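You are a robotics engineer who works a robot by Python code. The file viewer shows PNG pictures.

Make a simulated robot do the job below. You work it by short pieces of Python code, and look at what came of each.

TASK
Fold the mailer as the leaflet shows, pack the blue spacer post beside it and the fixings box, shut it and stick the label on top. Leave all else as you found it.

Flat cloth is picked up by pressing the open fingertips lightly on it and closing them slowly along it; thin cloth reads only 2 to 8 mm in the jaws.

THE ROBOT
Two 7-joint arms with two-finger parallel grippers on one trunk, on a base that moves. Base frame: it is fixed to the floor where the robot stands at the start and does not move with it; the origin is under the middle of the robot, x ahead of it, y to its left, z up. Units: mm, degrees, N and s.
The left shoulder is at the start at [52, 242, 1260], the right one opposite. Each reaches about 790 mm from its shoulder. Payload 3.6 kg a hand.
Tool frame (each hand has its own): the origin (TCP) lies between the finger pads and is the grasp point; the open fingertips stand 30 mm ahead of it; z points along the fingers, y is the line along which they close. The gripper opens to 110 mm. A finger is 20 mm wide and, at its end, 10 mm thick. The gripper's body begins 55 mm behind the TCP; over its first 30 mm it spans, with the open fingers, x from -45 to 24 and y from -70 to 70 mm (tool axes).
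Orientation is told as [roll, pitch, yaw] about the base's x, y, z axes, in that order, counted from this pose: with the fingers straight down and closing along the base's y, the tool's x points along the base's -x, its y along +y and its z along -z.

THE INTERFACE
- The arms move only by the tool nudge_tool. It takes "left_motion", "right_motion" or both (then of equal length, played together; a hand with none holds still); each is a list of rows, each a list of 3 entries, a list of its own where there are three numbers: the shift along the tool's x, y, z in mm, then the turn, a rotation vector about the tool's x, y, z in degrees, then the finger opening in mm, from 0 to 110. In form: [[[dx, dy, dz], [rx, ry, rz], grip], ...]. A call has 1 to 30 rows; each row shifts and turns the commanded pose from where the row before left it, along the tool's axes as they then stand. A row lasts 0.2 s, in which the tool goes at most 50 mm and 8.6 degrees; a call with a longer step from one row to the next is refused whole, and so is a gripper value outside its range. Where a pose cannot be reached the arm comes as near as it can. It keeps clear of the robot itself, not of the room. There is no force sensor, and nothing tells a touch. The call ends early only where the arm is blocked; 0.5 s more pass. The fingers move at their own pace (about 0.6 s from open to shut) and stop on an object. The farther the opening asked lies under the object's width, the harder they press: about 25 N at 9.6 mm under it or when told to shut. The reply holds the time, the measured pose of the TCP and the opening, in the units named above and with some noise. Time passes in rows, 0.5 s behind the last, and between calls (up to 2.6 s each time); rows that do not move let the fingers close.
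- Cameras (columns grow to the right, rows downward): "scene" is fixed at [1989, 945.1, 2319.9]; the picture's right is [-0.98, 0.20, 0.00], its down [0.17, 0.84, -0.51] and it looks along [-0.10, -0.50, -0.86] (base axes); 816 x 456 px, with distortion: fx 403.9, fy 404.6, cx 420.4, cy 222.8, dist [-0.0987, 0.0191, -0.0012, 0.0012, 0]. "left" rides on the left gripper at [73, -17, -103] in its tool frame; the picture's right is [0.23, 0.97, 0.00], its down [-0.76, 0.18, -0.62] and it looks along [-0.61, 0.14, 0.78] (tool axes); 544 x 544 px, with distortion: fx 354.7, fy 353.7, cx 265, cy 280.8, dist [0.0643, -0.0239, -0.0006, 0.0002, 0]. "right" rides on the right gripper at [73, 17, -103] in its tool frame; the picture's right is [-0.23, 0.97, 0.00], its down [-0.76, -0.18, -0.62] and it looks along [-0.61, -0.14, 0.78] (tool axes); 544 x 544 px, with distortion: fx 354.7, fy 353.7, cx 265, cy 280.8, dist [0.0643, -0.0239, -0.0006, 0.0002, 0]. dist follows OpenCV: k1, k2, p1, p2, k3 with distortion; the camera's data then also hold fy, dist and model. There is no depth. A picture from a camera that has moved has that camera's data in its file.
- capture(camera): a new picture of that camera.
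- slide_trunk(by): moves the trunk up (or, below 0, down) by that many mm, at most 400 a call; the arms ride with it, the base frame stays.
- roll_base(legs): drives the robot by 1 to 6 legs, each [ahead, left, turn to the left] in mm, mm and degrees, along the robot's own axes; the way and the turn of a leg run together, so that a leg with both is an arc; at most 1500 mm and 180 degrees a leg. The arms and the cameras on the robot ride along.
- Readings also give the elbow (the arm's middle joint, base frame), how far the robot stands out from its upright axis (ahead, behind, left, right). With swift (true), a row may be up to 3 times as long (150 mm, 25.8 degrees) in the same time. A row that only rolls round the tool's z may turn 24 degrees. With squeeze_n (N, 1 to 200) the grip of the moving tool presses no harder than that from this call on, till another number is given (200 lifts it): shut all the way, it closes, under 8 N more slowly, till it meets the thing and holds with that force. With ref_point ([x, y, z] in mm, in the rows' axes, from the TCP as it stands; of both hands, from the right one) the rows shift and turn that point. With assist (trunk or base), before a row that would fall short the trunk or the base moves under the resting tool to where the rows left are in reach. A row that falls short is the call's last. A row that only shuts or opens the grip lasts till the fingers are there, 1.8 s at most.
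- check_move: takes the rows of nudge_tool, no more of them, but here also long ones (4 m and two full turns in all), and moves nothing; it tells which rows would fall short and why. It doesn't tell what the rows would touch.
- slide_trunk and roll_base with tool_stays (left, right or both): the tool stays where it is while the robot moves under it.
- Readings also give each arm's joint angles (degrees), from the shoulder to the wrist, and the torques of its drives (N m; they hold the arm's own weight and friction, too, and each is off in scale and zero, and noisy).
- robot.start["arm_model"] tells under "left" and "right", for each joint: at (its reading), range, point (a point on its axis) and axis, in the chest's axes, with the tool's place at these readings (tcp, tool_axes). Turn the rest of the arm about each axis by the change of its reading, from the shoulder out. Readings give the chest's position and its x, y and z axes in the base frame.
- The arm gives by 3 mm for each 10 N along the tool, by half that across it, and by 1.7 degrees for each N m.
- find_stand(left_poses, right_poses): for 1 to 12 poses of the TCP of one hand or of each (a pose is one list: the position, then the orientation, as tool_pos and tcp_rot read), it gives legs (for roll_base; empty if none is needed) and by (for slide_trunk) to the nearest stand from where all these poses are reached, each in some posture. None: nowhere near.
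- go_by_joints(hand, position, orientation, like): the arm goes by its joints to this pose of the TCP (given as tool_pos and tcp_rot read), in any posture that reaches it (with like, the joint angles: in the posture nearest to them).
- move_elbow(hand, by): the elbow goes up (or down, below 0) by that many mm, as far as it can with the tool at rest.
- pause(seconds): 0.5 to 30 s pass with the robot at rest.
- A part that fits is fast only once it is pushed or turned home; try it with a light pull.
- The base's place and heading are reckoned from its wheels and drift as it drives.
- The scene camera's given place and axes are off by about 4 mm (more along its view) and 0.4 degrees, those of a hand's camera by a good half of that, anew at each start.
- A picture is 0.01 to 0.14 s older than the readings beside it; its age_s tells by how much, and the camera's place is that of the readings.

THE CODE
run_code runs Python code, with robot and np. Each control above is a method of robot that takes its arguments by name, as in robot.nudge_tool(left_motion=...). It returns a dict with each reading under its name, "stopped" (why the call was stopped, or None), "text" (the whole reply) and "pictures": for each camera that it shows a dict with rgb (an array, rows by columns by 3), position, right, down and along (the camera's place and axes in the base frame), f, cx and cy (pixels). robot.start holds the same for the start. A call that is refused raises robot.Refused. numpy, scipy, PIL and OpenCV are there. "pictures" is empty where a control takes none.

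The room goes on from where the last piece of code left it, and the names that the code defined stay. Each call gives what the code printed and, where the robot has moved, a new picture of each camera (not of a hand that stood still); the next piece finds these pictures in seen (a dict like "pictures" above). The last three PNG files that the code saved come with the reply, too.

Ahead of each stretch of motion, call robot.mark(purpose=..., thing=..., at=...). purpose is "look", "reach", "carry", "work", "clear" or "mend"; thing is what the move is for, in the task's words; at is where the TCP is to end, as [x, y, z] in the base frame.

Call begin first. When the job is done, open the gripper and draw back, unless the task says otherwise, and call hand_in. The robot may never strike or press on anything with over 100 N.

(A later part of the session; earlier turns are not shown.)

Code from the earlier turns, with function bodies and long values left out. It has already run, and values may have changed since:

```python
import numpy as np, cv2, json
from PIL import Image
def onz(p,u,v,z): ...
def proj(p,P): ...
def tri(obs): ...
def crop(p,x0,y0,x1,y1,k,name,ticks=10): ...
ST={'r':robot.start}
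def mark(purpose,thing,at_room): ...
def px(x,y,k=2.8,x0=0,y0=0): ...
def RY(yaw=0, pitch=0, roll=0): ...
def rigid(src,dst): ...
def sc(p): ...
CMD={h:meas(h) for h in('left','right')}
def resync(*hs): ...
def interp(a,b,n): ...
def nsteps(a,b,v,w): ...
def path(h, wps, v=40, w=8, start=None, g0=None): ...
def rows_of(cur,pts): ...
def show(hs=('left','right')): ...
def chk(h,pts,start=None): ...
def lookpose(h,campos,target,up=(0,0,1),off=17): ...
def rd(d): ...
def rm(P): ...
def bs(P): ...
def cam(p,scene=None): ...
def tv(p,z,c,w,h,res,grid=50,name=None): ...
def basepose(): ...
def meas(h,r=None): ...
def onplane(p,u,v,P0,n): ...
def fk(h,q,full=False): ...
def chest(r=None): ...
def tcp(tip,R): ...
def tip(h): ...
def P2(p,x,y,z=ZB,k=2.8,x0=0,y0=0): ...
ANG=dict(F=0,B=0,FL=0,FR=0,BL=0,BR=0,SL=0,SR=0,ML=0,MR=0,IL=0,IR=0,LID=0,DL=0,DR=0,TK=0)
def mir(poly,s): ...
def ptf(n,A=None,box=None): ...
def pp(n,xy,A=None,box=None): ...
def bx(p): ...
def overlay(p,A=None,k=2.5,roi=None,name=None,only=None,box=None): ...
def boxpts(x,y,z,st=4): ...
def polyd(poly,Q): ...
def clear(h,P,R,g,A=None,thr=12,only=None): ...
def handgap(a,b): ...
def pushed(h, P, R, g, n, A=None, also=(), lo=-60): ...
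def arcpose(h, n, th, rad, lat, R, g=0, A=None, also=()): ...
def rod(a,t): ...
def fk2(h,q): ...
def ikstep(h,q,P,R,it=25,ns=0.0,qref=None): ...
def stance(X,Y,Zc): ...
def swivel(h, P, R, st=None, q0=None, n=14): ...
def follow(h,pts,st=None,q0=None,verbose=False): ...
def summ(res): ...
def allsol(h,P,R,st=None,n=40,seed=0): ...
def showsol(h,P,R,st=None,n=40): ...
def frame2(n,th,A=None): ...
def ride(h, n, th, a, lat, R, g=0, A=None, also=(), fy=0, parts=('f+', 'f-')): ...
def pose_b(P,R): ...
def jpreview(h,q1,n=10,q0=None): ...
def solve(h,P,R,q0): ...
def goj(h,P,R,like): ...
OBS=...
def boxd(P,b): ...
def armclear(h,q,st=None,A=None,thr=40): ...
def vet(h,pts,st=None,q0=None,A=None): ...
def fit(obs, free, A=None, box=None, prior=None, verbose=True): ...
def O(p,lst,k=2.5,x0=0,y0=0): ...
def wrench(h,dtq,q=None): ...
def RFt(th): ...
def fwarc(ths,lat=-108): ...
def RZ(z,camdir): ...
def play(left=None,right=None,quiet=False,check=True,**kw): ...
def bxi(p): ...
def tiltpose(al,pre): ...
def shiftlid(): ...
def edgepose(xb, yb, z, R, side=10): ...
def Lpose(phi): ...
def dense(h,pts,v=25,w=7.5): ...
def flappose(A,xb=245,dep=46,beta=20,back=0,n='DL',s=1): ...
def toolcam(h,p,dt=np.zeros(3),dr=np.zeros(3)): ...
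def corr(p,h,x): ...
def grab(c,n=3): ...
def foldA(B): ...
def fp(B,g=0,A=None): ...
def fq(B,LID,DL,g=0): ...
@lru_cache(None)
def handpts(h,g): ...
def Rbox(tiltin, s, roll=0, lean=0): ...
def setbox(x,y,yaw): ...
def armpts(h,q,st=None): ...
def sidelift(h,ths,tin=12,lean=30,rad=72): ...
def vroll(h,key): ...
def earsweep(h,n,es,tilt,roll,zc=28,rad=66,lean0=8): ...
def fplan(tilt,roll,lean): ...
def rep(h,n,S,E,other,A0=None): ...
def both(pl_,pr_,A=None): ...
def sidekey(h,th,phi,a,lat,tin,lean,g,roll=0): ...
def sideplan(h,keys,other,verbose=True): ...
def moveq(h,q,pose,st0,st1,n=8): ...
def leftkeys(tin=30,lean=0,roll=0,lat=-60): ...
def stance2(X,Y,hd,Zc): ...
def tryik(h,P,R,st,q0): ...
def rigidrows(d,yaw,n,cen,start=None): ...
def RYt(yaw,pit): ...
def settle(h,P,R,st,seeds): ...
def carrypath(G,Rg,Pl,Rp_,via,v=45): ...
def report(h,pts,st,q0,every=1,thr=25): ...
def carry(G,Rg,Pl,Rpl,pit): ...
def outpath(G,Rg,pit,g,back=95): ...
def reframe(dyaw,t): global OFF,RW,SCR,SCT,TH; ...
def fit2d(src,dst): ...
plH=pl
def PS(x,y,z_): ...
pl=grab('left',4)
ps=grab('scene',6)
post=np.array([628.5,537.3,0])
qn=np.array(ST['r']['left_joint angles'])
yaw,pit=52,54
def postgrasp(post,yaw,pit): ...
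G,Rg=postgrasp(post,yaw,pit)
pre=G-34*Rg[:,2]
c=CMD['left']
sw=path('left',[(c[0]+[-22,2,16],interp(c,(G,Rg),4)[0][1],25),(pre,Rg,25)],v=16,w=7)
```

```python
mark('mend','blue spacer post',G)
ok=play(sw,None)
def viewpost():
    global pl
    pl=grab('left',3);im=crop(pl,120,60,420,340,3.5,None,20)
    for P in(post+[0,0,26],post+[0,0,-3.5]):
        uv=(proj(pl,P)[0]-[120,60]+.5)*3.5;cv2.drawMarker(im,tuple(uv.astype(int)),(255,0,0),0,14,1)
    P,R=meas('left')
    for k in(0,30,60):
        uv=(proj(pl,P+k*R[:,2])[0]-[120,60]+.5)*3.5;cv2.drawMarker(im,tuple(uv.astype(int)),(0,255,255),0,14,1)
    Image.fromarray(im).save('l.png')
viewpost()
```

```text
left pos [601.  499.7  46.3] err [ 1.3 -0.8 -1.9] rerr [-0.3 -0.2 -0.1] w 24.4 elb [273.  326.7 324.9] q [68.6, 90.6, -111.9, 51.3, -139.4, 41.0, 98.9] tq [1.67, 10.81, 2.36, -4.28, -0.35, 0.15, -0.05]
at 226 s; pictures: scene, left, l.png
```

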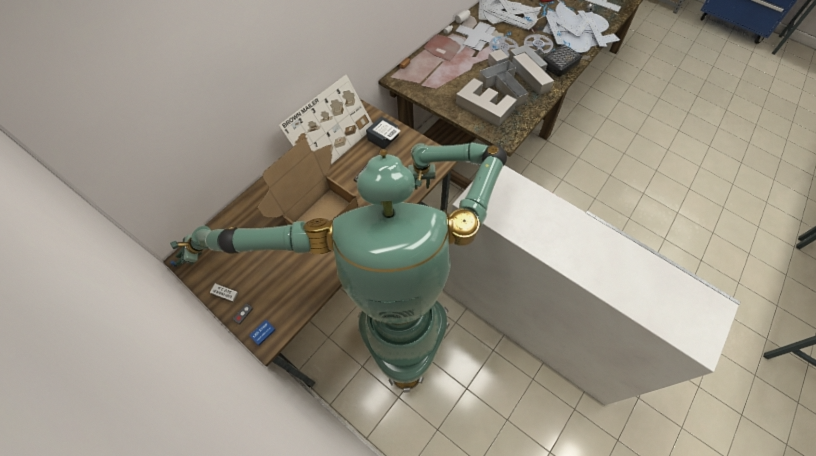

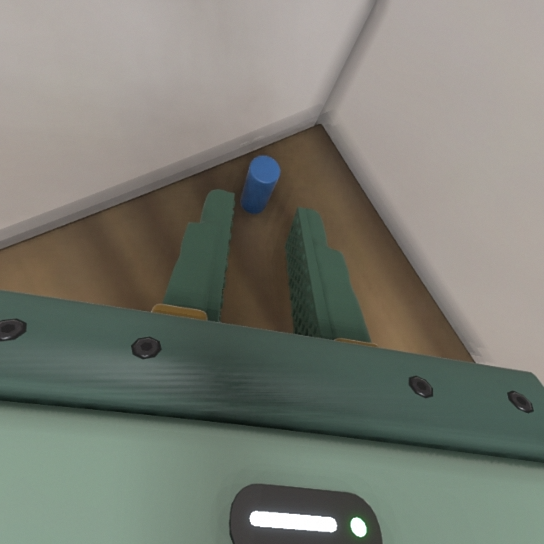

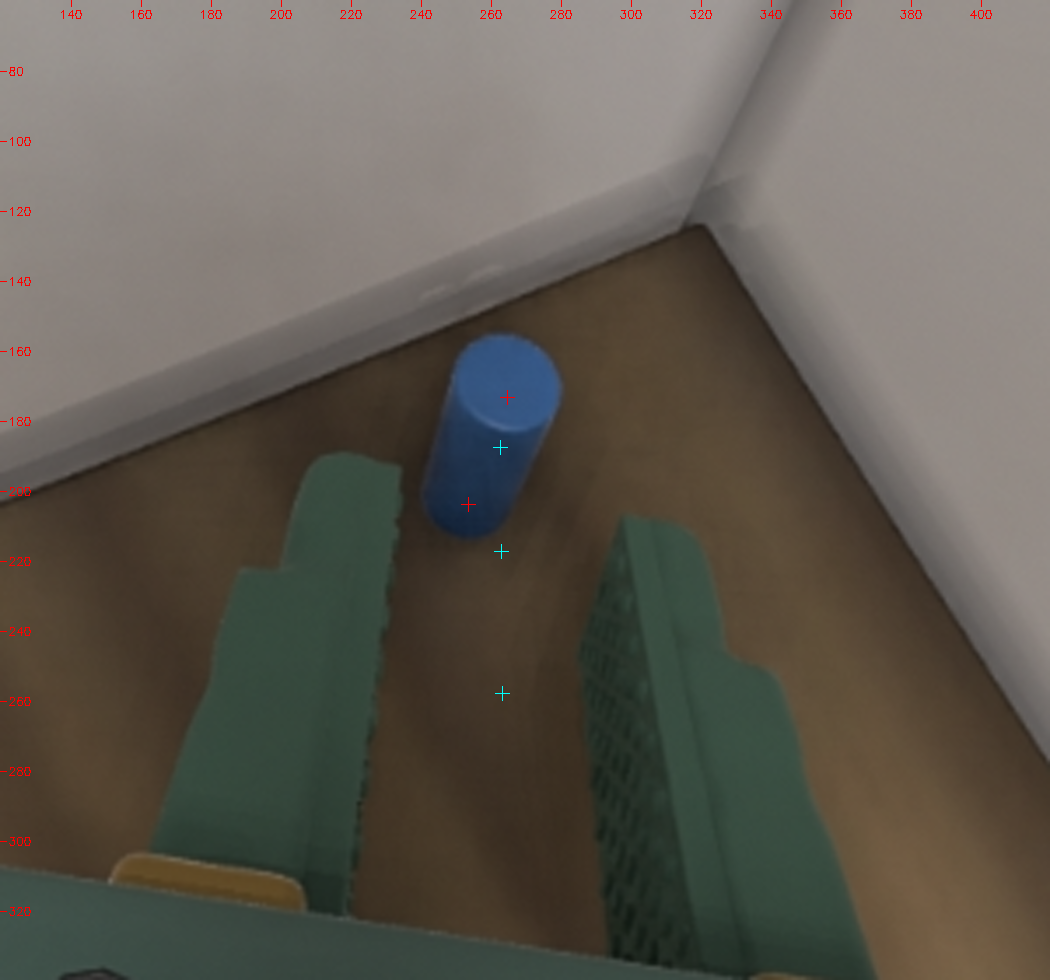

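```python
resync('left')
ok=play(path('left',[(G,Rg,25)],v=9),None)
viewpost()
P,R=meas('left');print('post in tool',R.T@(post+[0,0,15]-P))
```

```text
left pos [615.5 521.6  29.8] err [-1.1 -0.5  1.6] rerr [-0.2  0.5  0.1] w 24.4 elb [290.3 295.  284.3] q [57.1, 79.5, -114.8, 29.0, -108.6, 28.7, 85.5] tq [3.36, 13.15, 0.26, -5.35, -0.35, 0.09, 0.02]
post in tool [ 0.2  0.7 25.2]
at 228 s; pictures: scene, left, l.png
```

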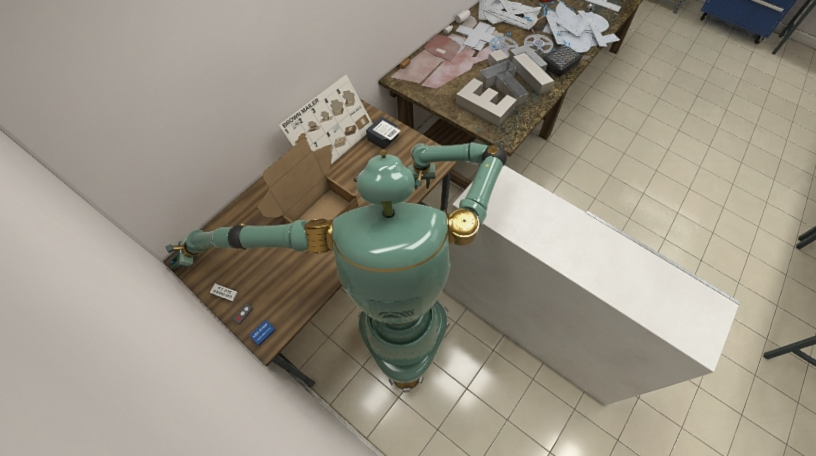

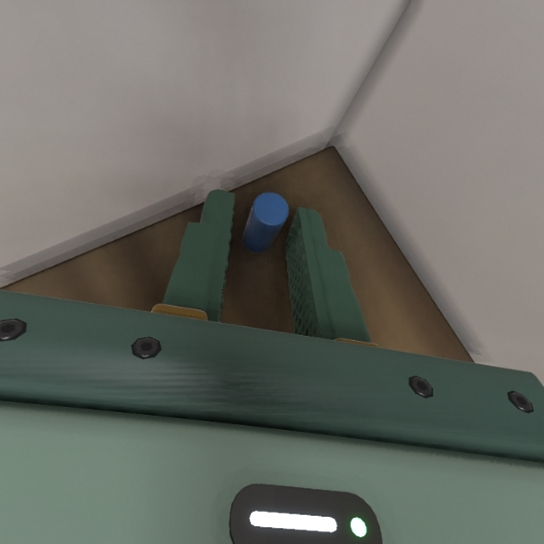

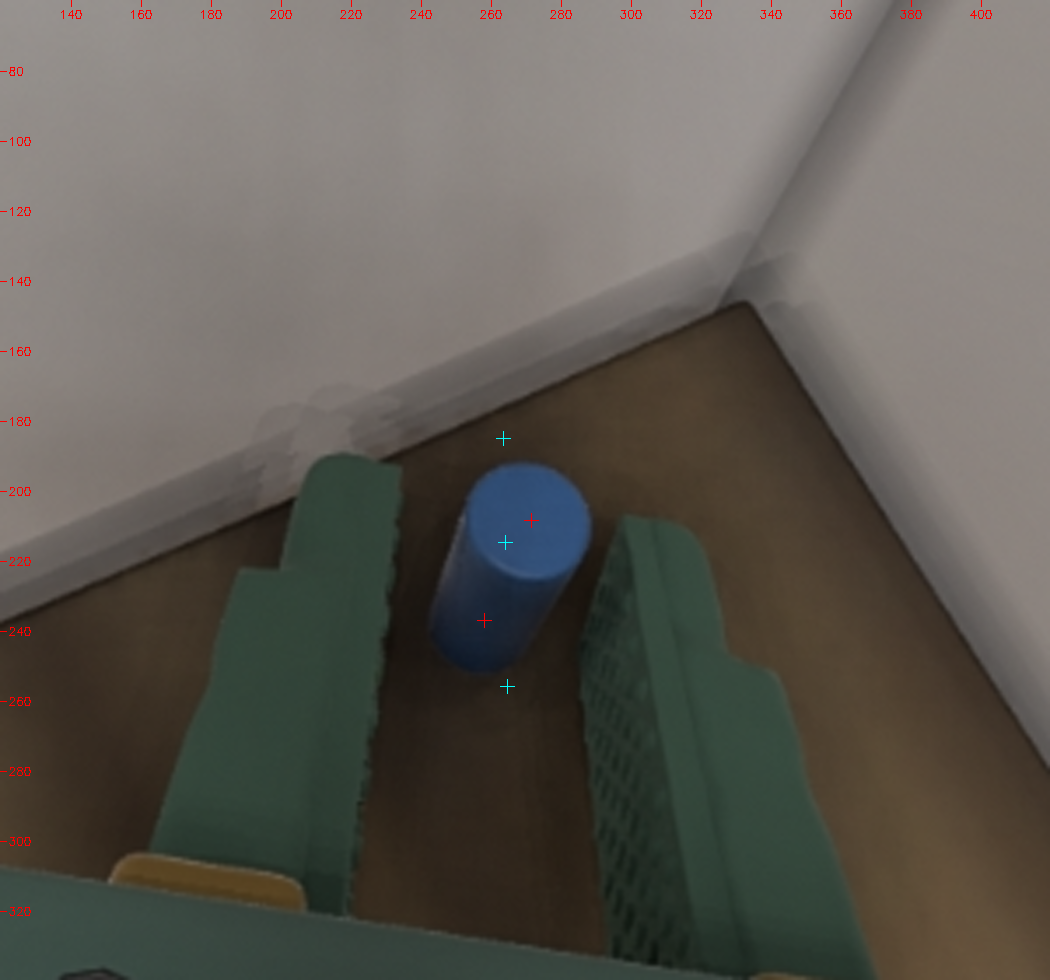

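```python
c=CMD['left']
mark('carry','blue spacer post',bx([0,-75,33]))
ok=play([(c[0],c[1],0)],None,squeeze_n=15,quiet=True)
print(ST['r']['left_width'])
Gm=meas('left')
ANG.update(B=85.5,LID=-2)
Rpl=RYt(-90,54);Pl=bx([0,-72,0])*[1,1,0]+[0,0,Gm[0][2]+3+0.5]
lift=path('left',[(c[0]+[-4,-7,12],c[1],0),(c[0]+[-24,-38,50],RYt(44,47),0)],v=25)
cr=path('left',[((545,405,115),RYt(12,28),0),((490,335,122),RYt(-25,22),0),((365,238,135),RYt(-70,25),0),((297,165,148),RYt(-88,27),0),((281,20,150),RYt(-90,42),0),(Pl+[0,12,62],Rpl,0),(Pl+[0,0,14],Rpl,0,25)],start=lift[-1][:2],v=45,w=8.5)
res=report('left',lift+cr,None,None,2)
print(len(lift+cr),chk('left',lift+cr+[(Pl,Rpl,0)]),clear('left',Pl,Rpl,30,thr=25))
```

```text
13.1
[613. 515.  40.] 0 [  66.   85. -117.   39. -124.   33.   94.] [287. 310. 305.] {} {'f+:table': 17.0, 'f-:table': 17.0}
[599. 494.  66.] 0 [  76.   97. -111.   56. -135.   40.   84.] [257. 350. 341.] {} {}
[583. 468.  86.] 0 [  78.  105. -104.   68. -130.   42.   67.] [227. 377. 362.] {} {}
[564. 437. 100.] 0 [  77.  111.  -98.   75. -116.   43.   43.] [204. 392. 379.] {} {}
[545. 405. 115.] 0 [  77.  115.  -94.   79. -101.   48.   17.] [189. 400. 389.] {} {}
[523. 377. 118.] 0 [ 78. 118. -93.  85. -96.  49.   0.] [172. 408. 394.] {} {}
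[501. 349. 121.] 0 [ 79. 121. -93.  90. -91.  53. -17.] [161. 413. 396.] {} {}
[469. 319. 124.] 0 [ 80. 124. -93.  97. -88.  55. -32.] [144. 420. 400.] {} {}
[428. 286. 128.] 0 [ 82. 129. -93. 106. -85.  56. -45.] [119. 427. 404.] {} {}
[386. 254. 133.] 0 [ 82. 132. -93. 115. -83.  58. -58.] [101. 432. 407.] {} {}
[342. 214. 139.] 0 [ 82. 134. -92. 124. -83.  59. -65.] [ 90. 433. 411.] {} {}
[297. 165. 148.] 0 [ 82. 134. -90. 134. -84.  60. -67.] [ 90. 432. 414.] {} {}
[289.  92. 149.] 0 [ 85. 126. -92. 139. -86.  51. -54.] [129. 427. 392.] {} {}
[281.  20. 150.] 0 [ 87. 116. -94. 141. -92.  41. -37.] [181. 407. 372.] {} {}
[281. -60. 114.] 0 [  87.   98. -104.  137. -116.   23.   -5.] [254. 353. 344.] {} {}
[ 281. -105.   72.] 0 [  84.   85. -109.  130. -156.   14.   37.] [294. 302. 322.] {} {}
[ 281. -111.   48.] 7 [  69.   82.  -97.  126. -164.   14.   45.] [299. 292. 305.] {} {'f+:floor': 22.8, 'f+:IR': 21.4, 'f+:table': 24.3, 'f-:floor': 22.8, 'f-:IR': 21.3, 'f-:table': 24.3}
32 every row is in reach {'f+:floor': 8.8, 'f+:IR': 21.4, 'f+:table': 10.3, 'f-:floor': 8.8, 'f-:IR': 21.3, 'f-:table': 10.3}
at 229 s; pictures: scene, left
```

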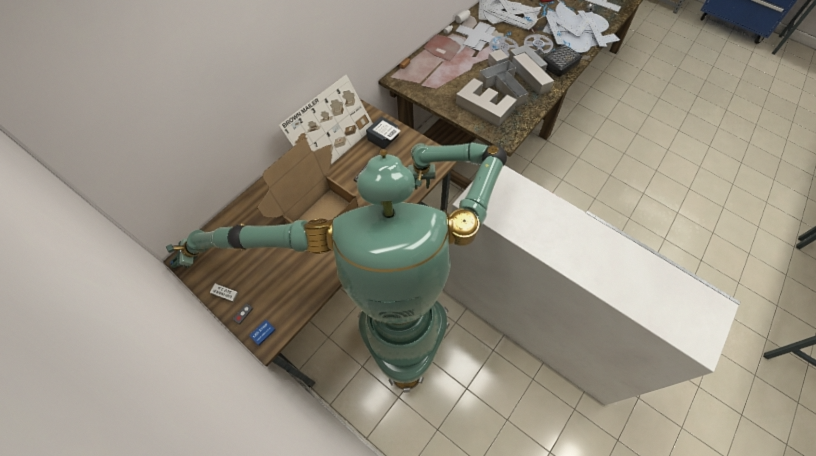

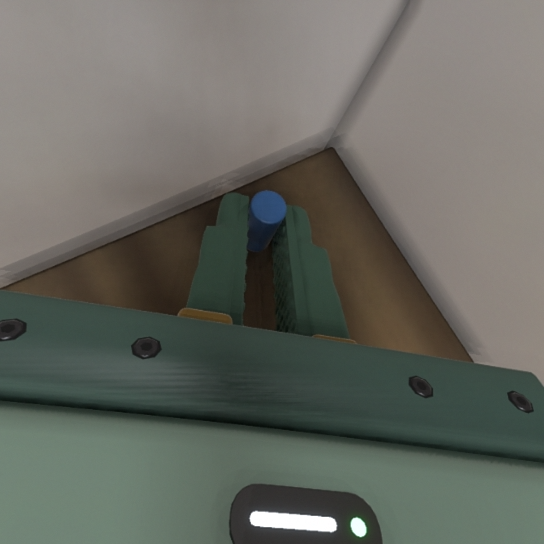

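```python
Rpl=RYt(-98,54);Pl=bx([-10,-72,0])*[1,1,0]+[0,0,Gm[0][2]+3+0.5]
cr=path('left',[((545,405,115),RYt(12,28),0),((490,335,122),RYt(-25,22),0),((365,238,135),RYt(-70,25),0),((297,165,148),RYt(-90,26),0),((280,10,142),RYt(-96,38),0),(Pl+[1,10,62],RYt(-98,51),0),(Pl+[0,0,16],Rpl,0,25)],start=lift[-1][:2],v=45,w=8.5)
res=follow('left',lift+cr+[(Pl,Rpl,0)]);print(summ(res));print([r_[4].round().astype(int).tolist() for r_ in res[-4:]])
w={}
for x,r_ in zip(lift+cr+[(Pl,Rpl,0)],res):
    for k,v in {**clear('left',*x,thr=22),**armclear('left',r_[4],thr=30)}.items(): w[k]=min(v,w.get(k,99))
print(w,len(lift+cr),chk('left',lift+cr+[(Pl,Rpl,0)]))
```

```text
maxerr 0.0 margin 5 (j4) elbY 284..433 elbZ 302..415 qend [  71.   80. -101.  122. -125.    7.    3.]
[[82, 88, -100, 131, -109, 21, -14], [80, 85, -102, 128, -113, 15, -9], [75, 82, -103, 124, -120, 9, -2], [71, 80, -101, 122, -125, 7, 3]]
{'f+:table': 10.3, 'f-:table': 10.3, 'f+:IR': 21.7, 'f-:IR': 20.2, 'f+:floor': 8.8, 'f-:floor': 8.8, 'IL': 27} 32 every row is in reach
at 229 s; pictures: scene
```

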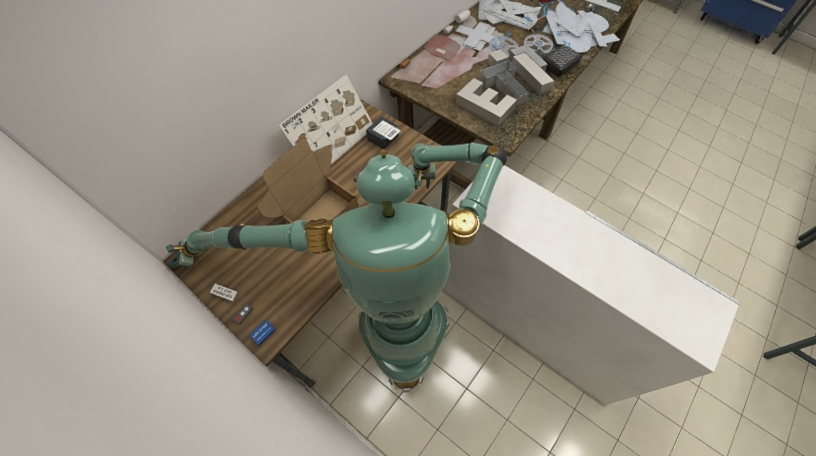

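```python
allp=lift+cr
i=[k for k,x in enumerate(allp) if np.allclose(x[0],Pl+[1,10,62])][0]
print(i)
ok=play(allp[:i+1],None)
pl=grab('left',3);overlay(pl,name='l.png',k=2.5)
```

```text
29
left pos [ 274.4 -102.   100.2] err [ 2.8 -0.6  4.7] rerr [0.  0.2 0.3] w 13.1 elb [289.7 311.9 331.4] q [80.7, 87.7, -98.0, 130.3, -107.1, 21.3, -15.1] tq [5.31, 4.12, 5.48, 1.86, -0.01, -0.7, -0.01]
at 236 s; pictures: scene, left, l.png
```

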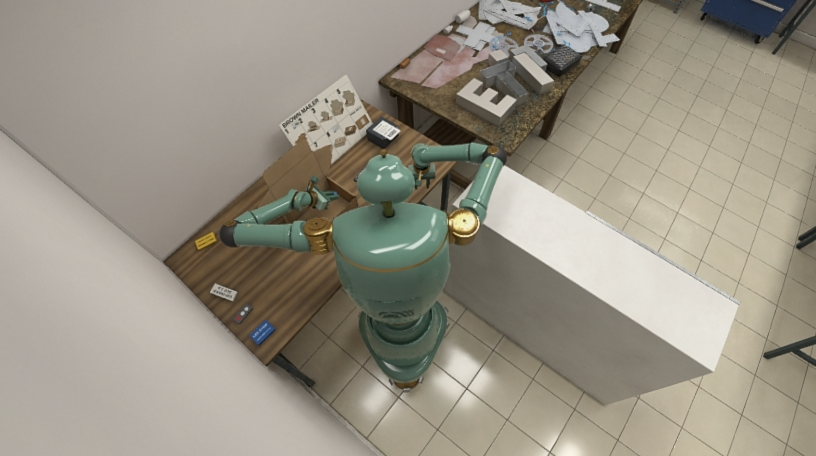

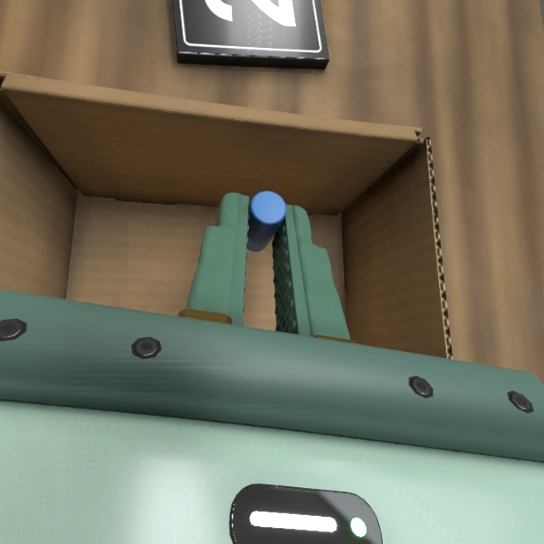

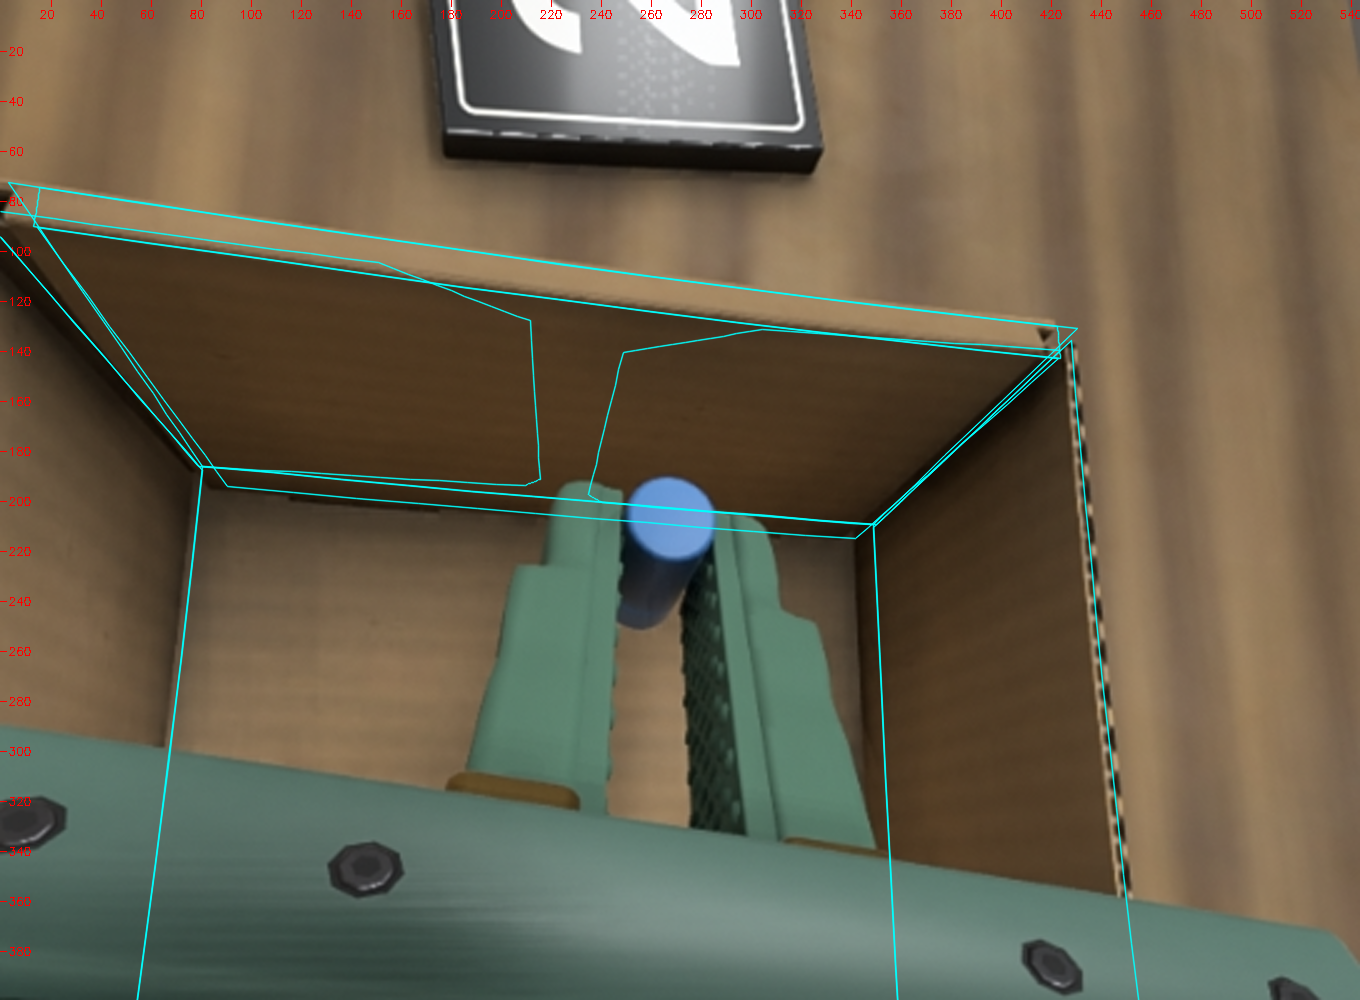

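```python
resync('left')
Pl[2]=32.6
dn=path('left',[(Pl+[0,0,14],Rpl,0,20),(Pl,Rpl,0,7)])
ok=play(dn,None)
pl=grab('left',3);crop(pl,100,60,440,340,3.5,'l.png',20)
P,R=meas('left');b=P+R@(Gm[1].T@(post+[0,0,-3.5]-Gm[0]));print('post bottom',b,bxi(b))
```

```text
left pos [ 267.3 -112.2   32.4] err [-3.3 -0.8 -0.2] rerr [-0.1 -0.   0.1] w 13.1 elb [299.8 285.1 298.9] q [65.8, 80.0, -95.8, 122.1, -127.7, 7.0, 4.7] tq [6.46, 6.16, 4.46, 2.42, 0.01, -0.44, -0.06]
post bottom [ 263.8 -132.5   -1.1] [-16.8 -93.2   0.9]
at 238 s; pictures: scene, left, l.png
```

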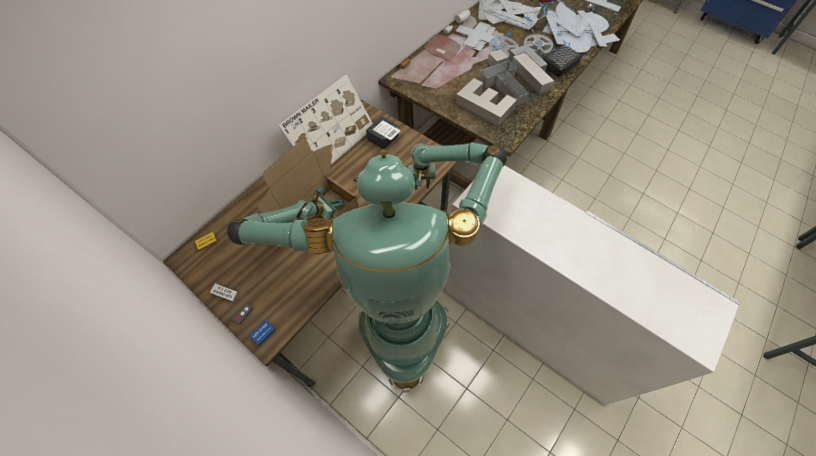

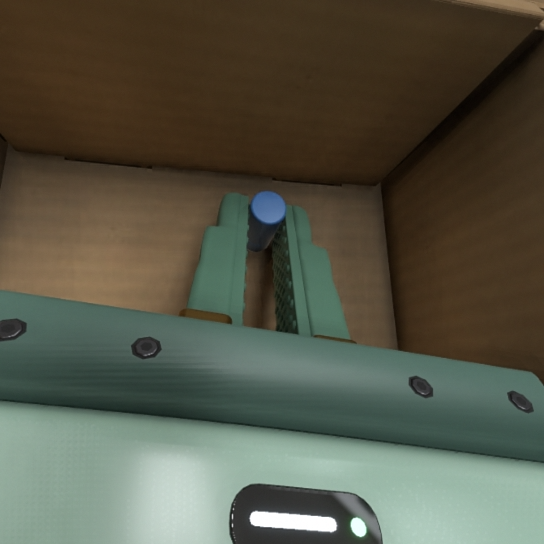

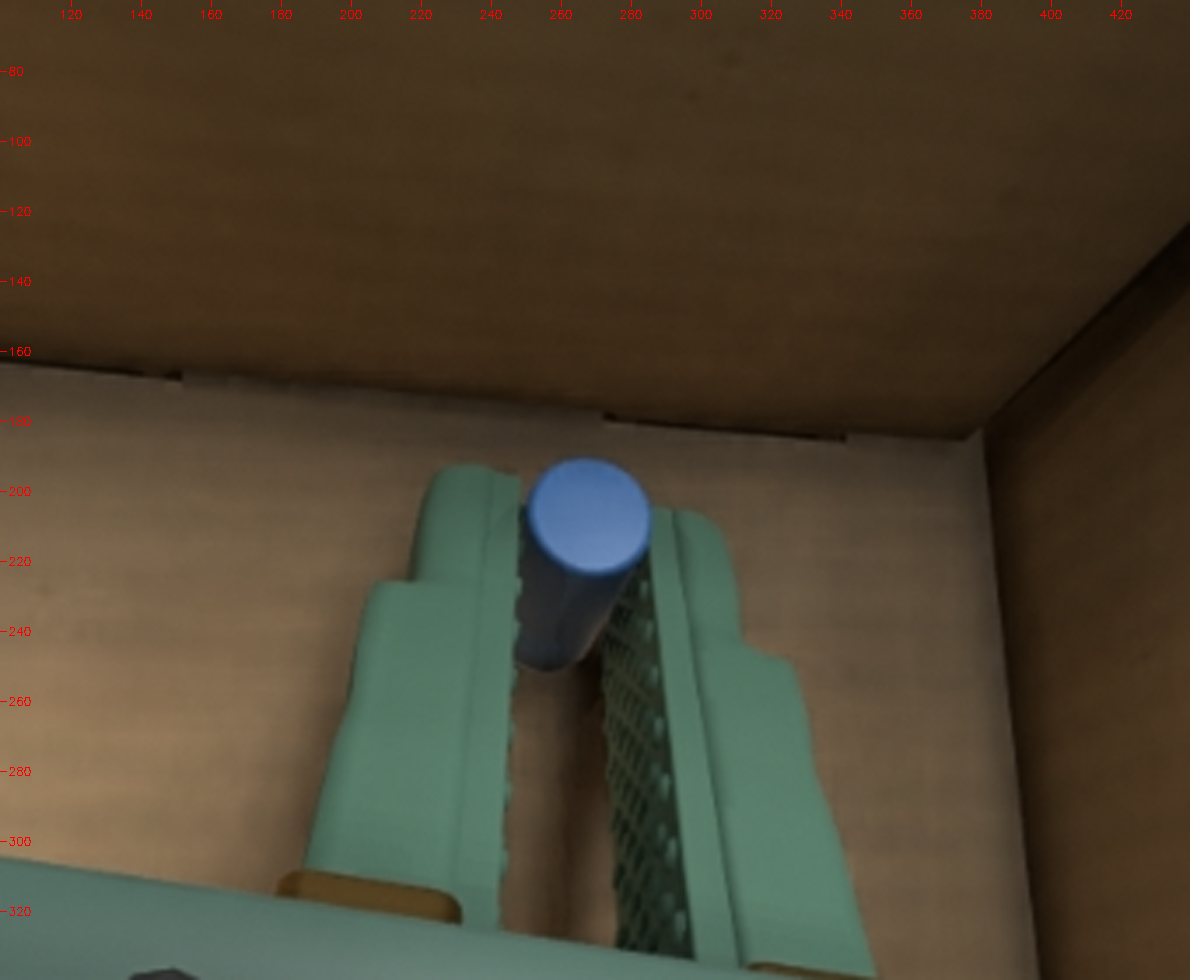

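```python
c=CMD['left']
fb=np.array([606,379.5,0]);yawF,pitF=-19,36
def fbgrasp(fb,yaw,pit): return fb-13*np.array([np.cos(np.radians(yaw)),np.sin(np.radians(yaw)),0])+[0,0,0.5+30*np.cos(np.radians(pit))+10*np.sin(np.radians(pit))],RYt(yaw,pit)
GF,RF=fbgrasp(fb,yawF,pitF);HF=GF-80*RF[:,2]+[8,0,10]
up=path('left',[(c[0]+[1,14,22],c[1],36),(Pl+[3,22,66],RYt(-98,49),36)],v=25)
ou=path('left',[((280,10,142),RYt(-96,38),60),((297,165,148),RYt(-90,26),90),((365,238,135),RYt(-70,25),108),((480,330,122),RYt(-32,22),108),(HF,RYt(-19,30),108)],start=up[-1][:2],v=45,w=8.5,g0=36)
fin=path('left',[(GF-30*RF[:,2],RF,108),(GF,RF,108)],start=ou[-1][:2],v=22)
res=follow('left',up+ou+fin);print(summ(res));print([r_[4].round().astype(int).tolist() for r_ in res[-6:]])
w={}
for x,r_ in zip(up+ou,res):
    for k,v in {**clear('left',*x,thr=22),**armclear('left',r_[4],thr=40)}.items(): w[k]=min(v,w.get(k,99))
print(w,len(up),len(ou),chk('left',up+ou+fin))
```

```text
maxerr 0.0 margin 5 (j4) elbY 291..437 elbZ 309..399 qend [ 122.  104. -141.   52.  -57.   37.  -52.]
[[96, 113, -105, 67, -81, 52, -40], [100, 112, -111, 65, -77, 48, -41], [105, 110, -117, 63, -73, 43, -42], [110, 109, -125, 61, -68, 39, -45], [115, 106, -131, 57, -63, 38, -48], [122, 104, -141, 52, -57, 37, -52]]
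{'f+:floor': 18.9, 'f+:table': 20.4, 'f-:floor': 18.9, 'f-:table': 20.4, 'DL': 39, 'IL': 31} 4 18 every row is in reach
at 238 s; pictures: scene
```

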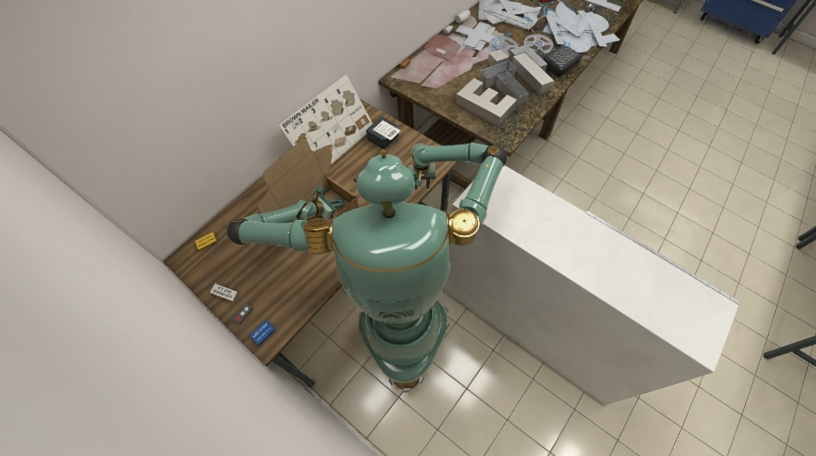

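```python
mark('clear','blue spacer post',up[-1][0])
ok=play([(c[0],c[1],36)]+up,None,squeeze_n=200)
pl1=grab('left',2)
if ok:
    mark('reach','fixings box',HF)
    ok=play(ou,None)
pl=grab('left',3)
Image.fromarray(np.vstack([crop(pl1,0,0,544,320,2,None,20),crop(pl,0,0,544,320,2,None,20)])).save('l.png')
```

```text
left pos [271.4 -90.6  97.7] err [-2.2 -1.3 -0.9] rerr [ 0.   0.2 -0.3] w 36.0 elb [281.2 318.6 333.4] q [80.0, 89.2, -97.2, 131.5, -107.0, 23.7, -17.0] tq [4.92, 3.46, 5.29, 1.71, 0.13, -0.68, -0.07]
left pos [554.3 398.2 107.9] err [-2.9 -0.8  2.5] rerr [ 0.1  0.2 -0.4] w 108.0 elb [193.2 402.3 363.9] q [88.1, 112.7, -102.2, 67.6, -74.0, 49.1, -40.5] tq [-2.17, 4.88, 6.06, -1.56, 0.07, -0.37, 0.01]
at 244 s; pictures: scene, left, l.png
```

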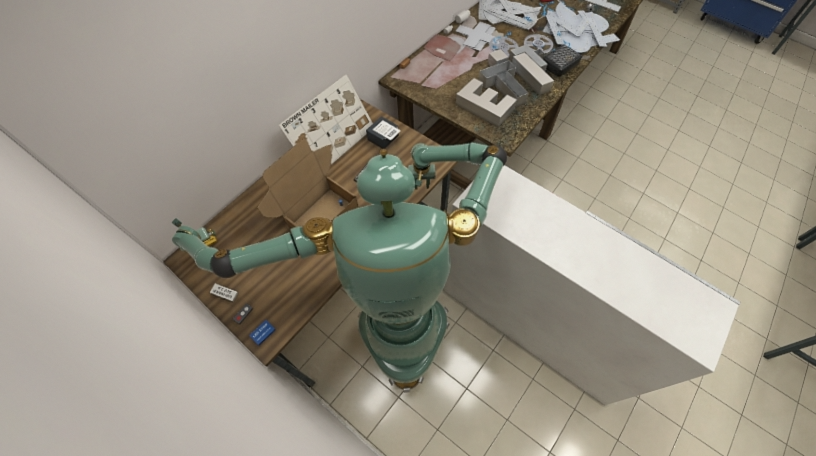

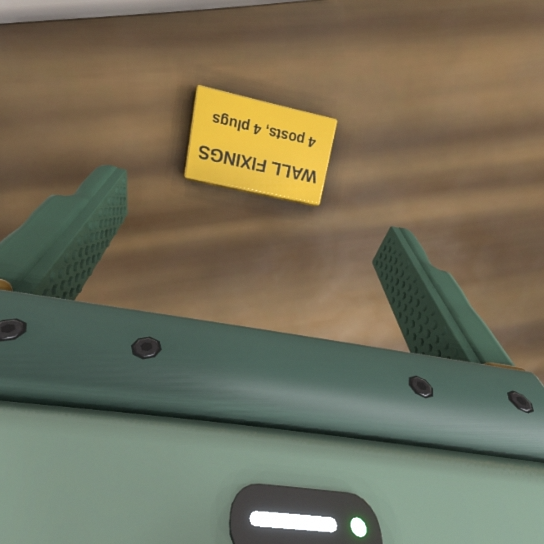

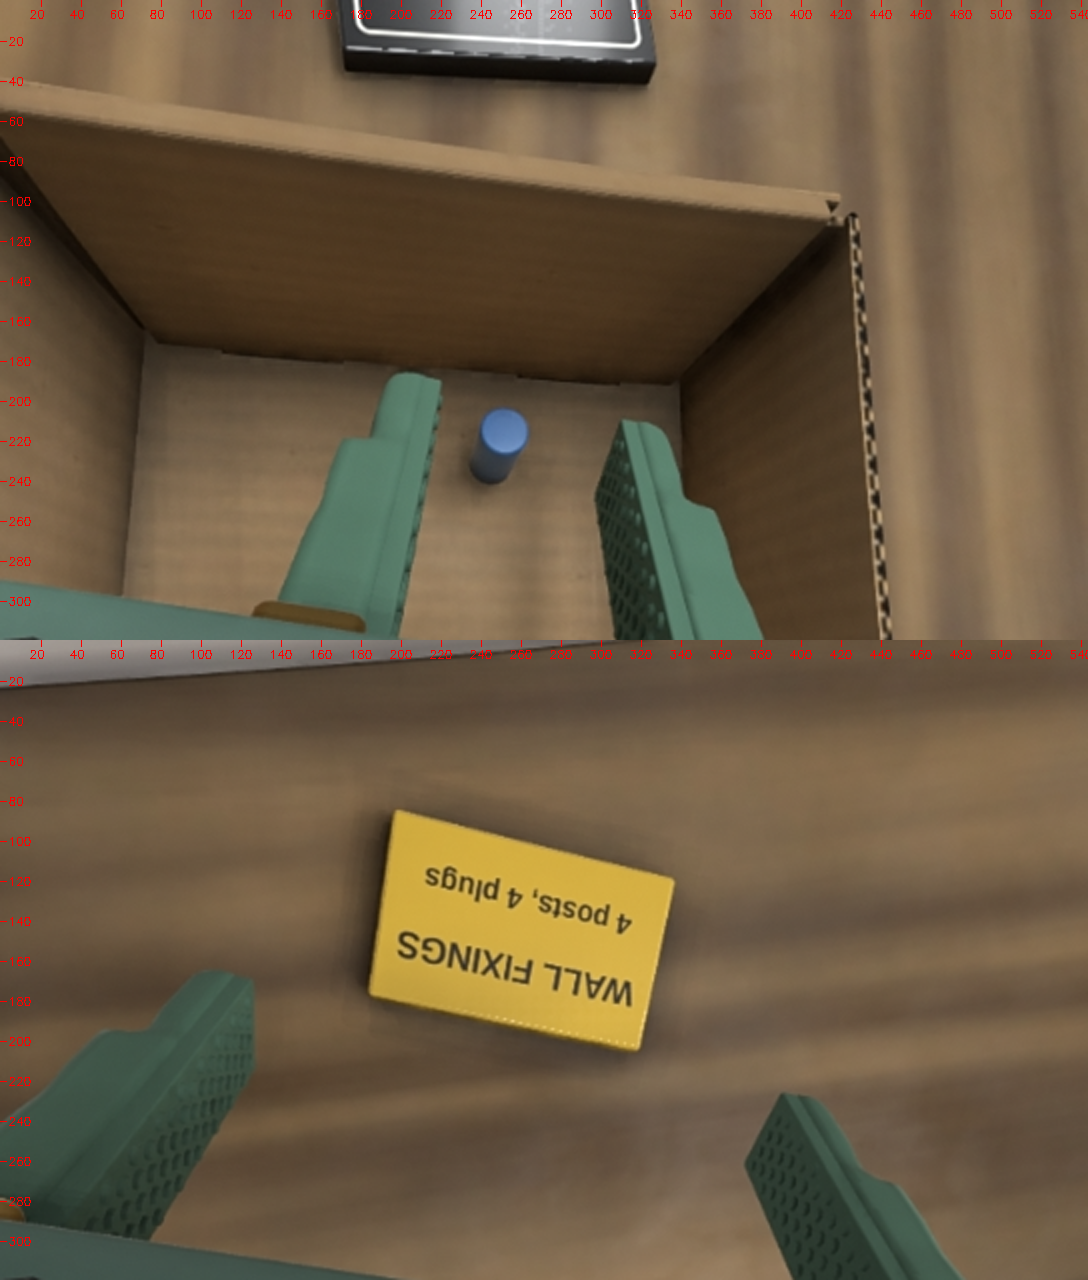

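```python
c1=[(695,329),(925,564),(557,488)];c2=[(396,810-640),(675,879-640),(369,994-640)]
for a,b in zip(c1,c2): print(tri([(plH,*px(*a,2.5)),(pl,*px(*b,2))]))
Y4=np.array([P2(pl,*uv,16,2) for uv in((396,170),(675,239),(638,411),(369,354))])
print(Y4.mean(0),np.linalg.norm(Y4-np.roll(Y4,1,0),axis=1),np.degrees(np.arctan2(*(Y4[1]-Y4[0]+Y4[2]-Y4[3])[1::-1]))+90)
resync('left')
fb=Y4.mean(0)*[1,1,0];GF,RF=fbgrasp(fb,-19,34);GF[2]+=0.5
fin=path('left',[(GF-32*RF[:,2]+[3,0,3],RF,108),(GF,RF,108,14)],v=22)
print(GF,chk('left',fin),summ(follow('left',fin)))
```

```text
(array([637.3, 411. ,  32.9]), [0.1, 0.1])
(array([613.7, 339.9,  31. ]), [0.3, 0.3])
(array([594.2, 425.5,  34.6]), [0.3, 0.3])
[606.8 380.8  16. ] [49.4 81.  49.8 81. ] -18.762669465921036
[594.5 385.1  31.5] every row is in reach maxerr 0.0 margin 9 (j3) elbY 360..396 elbZ 324..356 qend [ 109.   99. -138.   50.  -43.   37.  -57.]
at 244 s; pictures: scene
```

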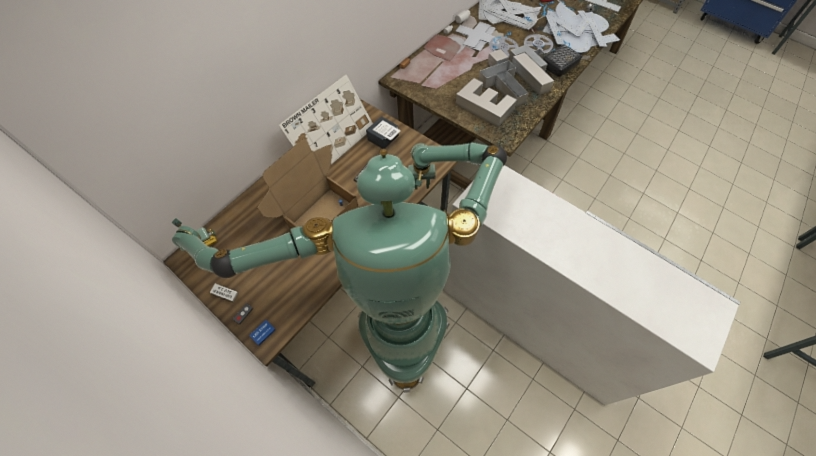

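```python
GF=GF+[-1.5,0.5,0]
fin=path('left',[(GF-32*RF[:,2]+[3,0,3],RF,108),(GF,RF,108,14)],v=22)
mark('reach','fixings box',GF)
ok=play(fin,None)
pl2=pl;pl=grab('left',3);crop(pl,0,60,544,380,2.5,'l.png',20)
```

```text
left pos [595.2 387.3  28.1] err [ 2.2  1.7 -3.4] rerr [-0.  -0.3  0.2] w 107.9 elb [247.1 355.  320.7] q [114.3, 98.5, -144.0, 48.6, -40.9, 36.5, -59.0] tq [0.23, -4.31, 3.93, -2.45, 0.13, -0.26, -0.01]
at 246 s; pictures: scene, left, l.png
```

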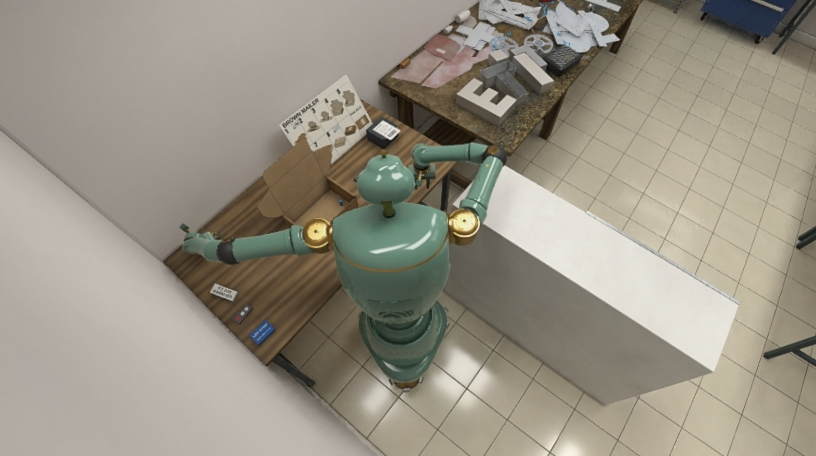

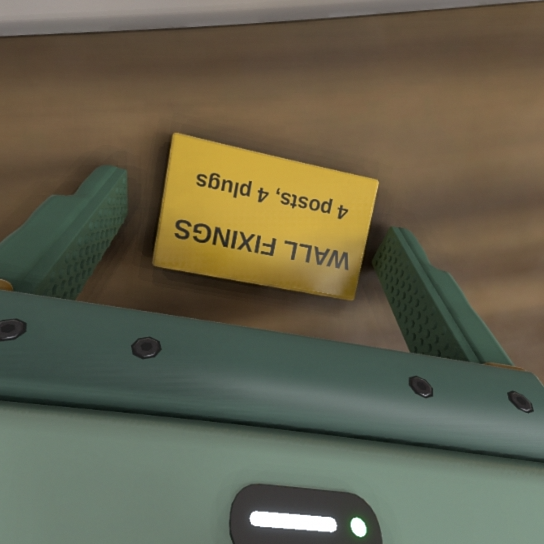

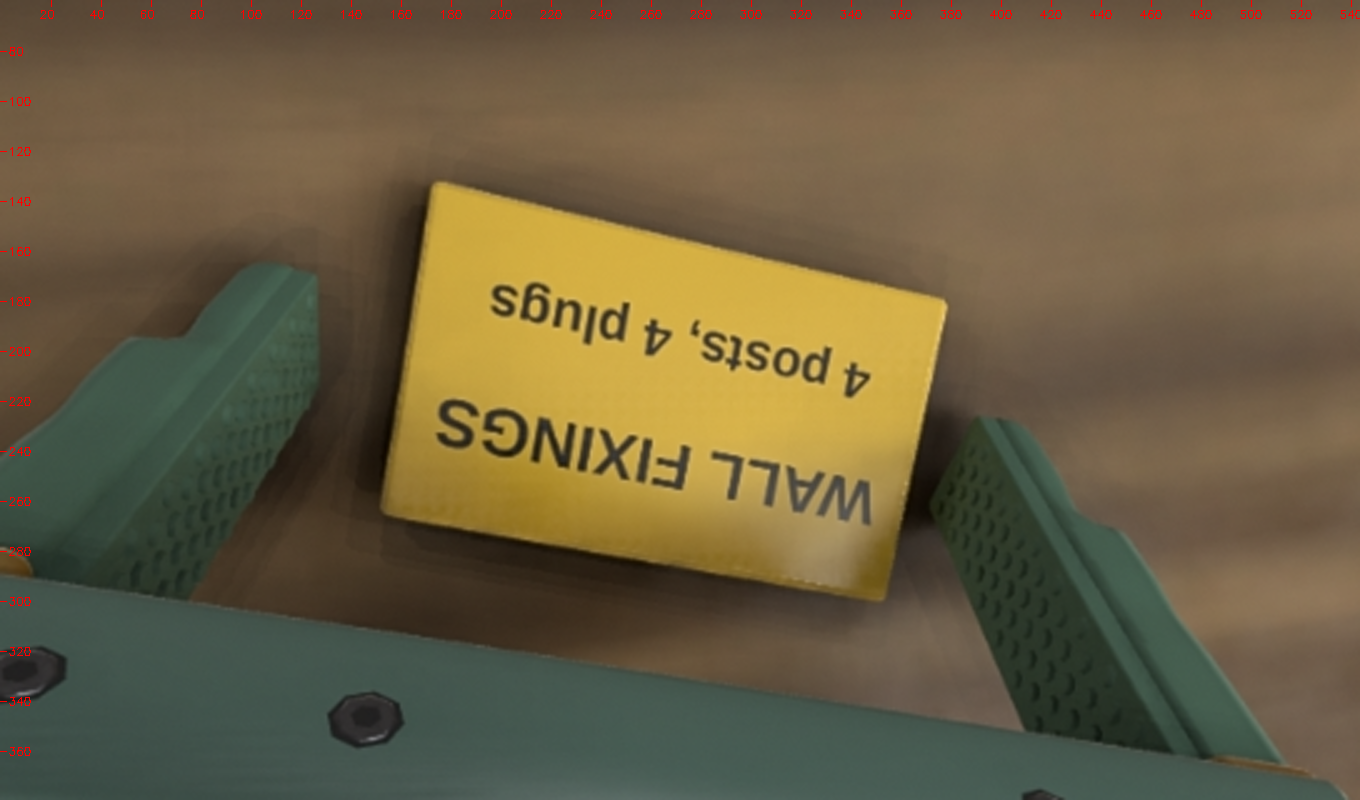

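```python
for a,b in zip(((396,170),(675,239),(638,411),(369,354)),((434,180),(948,300),(885,602),(381,513))): print(tri([(pl2,*px(*a,2)),(pl,*px(*b,2.5,0,60))]))
resync('left');c=CMD['left']
mark('carry','fixings box',bx([0,-12,33]))
ok=play([(c[0]+[0,0,1.5],c[1],90),(c[0]+[0,0,1.5],c[1],0),(c[0]+[0,0,1.5],c[1],0),(c[0]+[0,0,1.5],c[1],0)],None,squeeze_n=20)
Gm=meas('left')
Rpl=RYt(-90,34);Pl=bx([0,-10,0])*[1,1,0]+[0,0,Gm[0][2]+3]
c=CMD['left']
cr=path('left',[(c[0]+[-6,2,18],c[1],0,20),(c[0]+[-45,0,70],RYt(-21,30),0),((480,330,125),RYt(-36,25),0),((365,240,138),RYt(-70,26),0),((292,165,150),RYt(-90,27),0),((280,30,146),RYt(-90,32),0),(Pl+[0,8,70],Rpl,0)],v=45,w=8.5)
dn=path('left',[(Pl+[0,0,14],Rpl,0,22),(Pl,Rpl,0,7)],start=cr[-1][:2])
res=follow('left',cr+dn);print(summ(res));w={}
for x,r_ in zip(cr+dn,res):
    for k,v in {**clear('left',x[0],x[1],80,thr=22),**armclear('left',r_[4],thr=40)}.items(): w[k]=min(v,w.get(k,99))
print(w,len(cr),chk('left',cr+dn))
```

```text
(array([644.2, 411.3,  14.3]), [0.4, 0.4])
(array([621.1, 328.6,  -0.5]), [0.1, 0.1])
(array([570.4, 346.7,   1.7]), [0.1, 0.1])
(array([598.1, 428.3,   5. ]), [0.3, 0.3])
left pos [595.  385.8  29.6] err [-0.2 -1.5  0. ] rerr [-0.   0.2  0. ] w 84.1 elb [244.2 360.2 325.7] q [111.9, 99.2, -140.4, 50.0, -43.6, 36.3, -56.9] tq [0.94, -2.69, 4.18, -2.84, 0.21, -0.23, -0.07]
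maxerr 0.0 margin 2 (j4) elbY 313..432 elbZ 325..428 qend [  67.   87.  -92.  130. -133.   36.    4.]
{'f+:table': 4.6, 'f-:table': 4.6, 'f+:floor': 3.1, 'f-:floor': 3.1, 'IL': 36} 20 every row is in reach
at 248 s; pictures: scene, left
```

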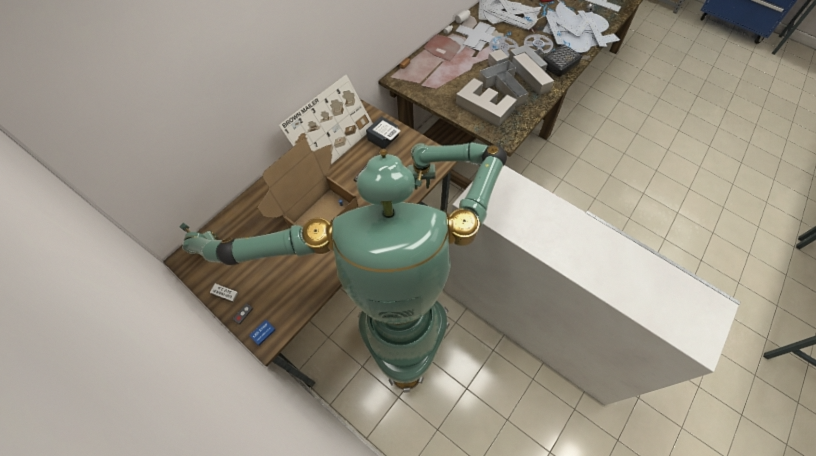

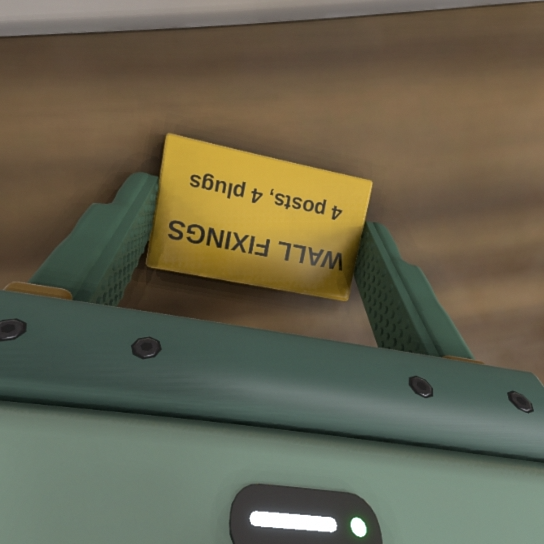

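```python
ok=play(cr[:2],None)
pl=grab('left',2);crop(pl,0,60,544,380,2,'l.png',20)
```

```text
left pos [571.2 387.7  72. ] err [ 1.5 -0.6 -1.6] rerr [0.1 0.1 0.1] w 84.1 elb [211.9 389.2 347.9] q [93.5, 108.0, -112.5, 63.0, -65.1, 41.8, -44.3] tq [-0.46, 2.59, 5.34, -2.41, 0.24, -0.41, -0.07]
at 249 s; pictures: scene, left, l.png
```

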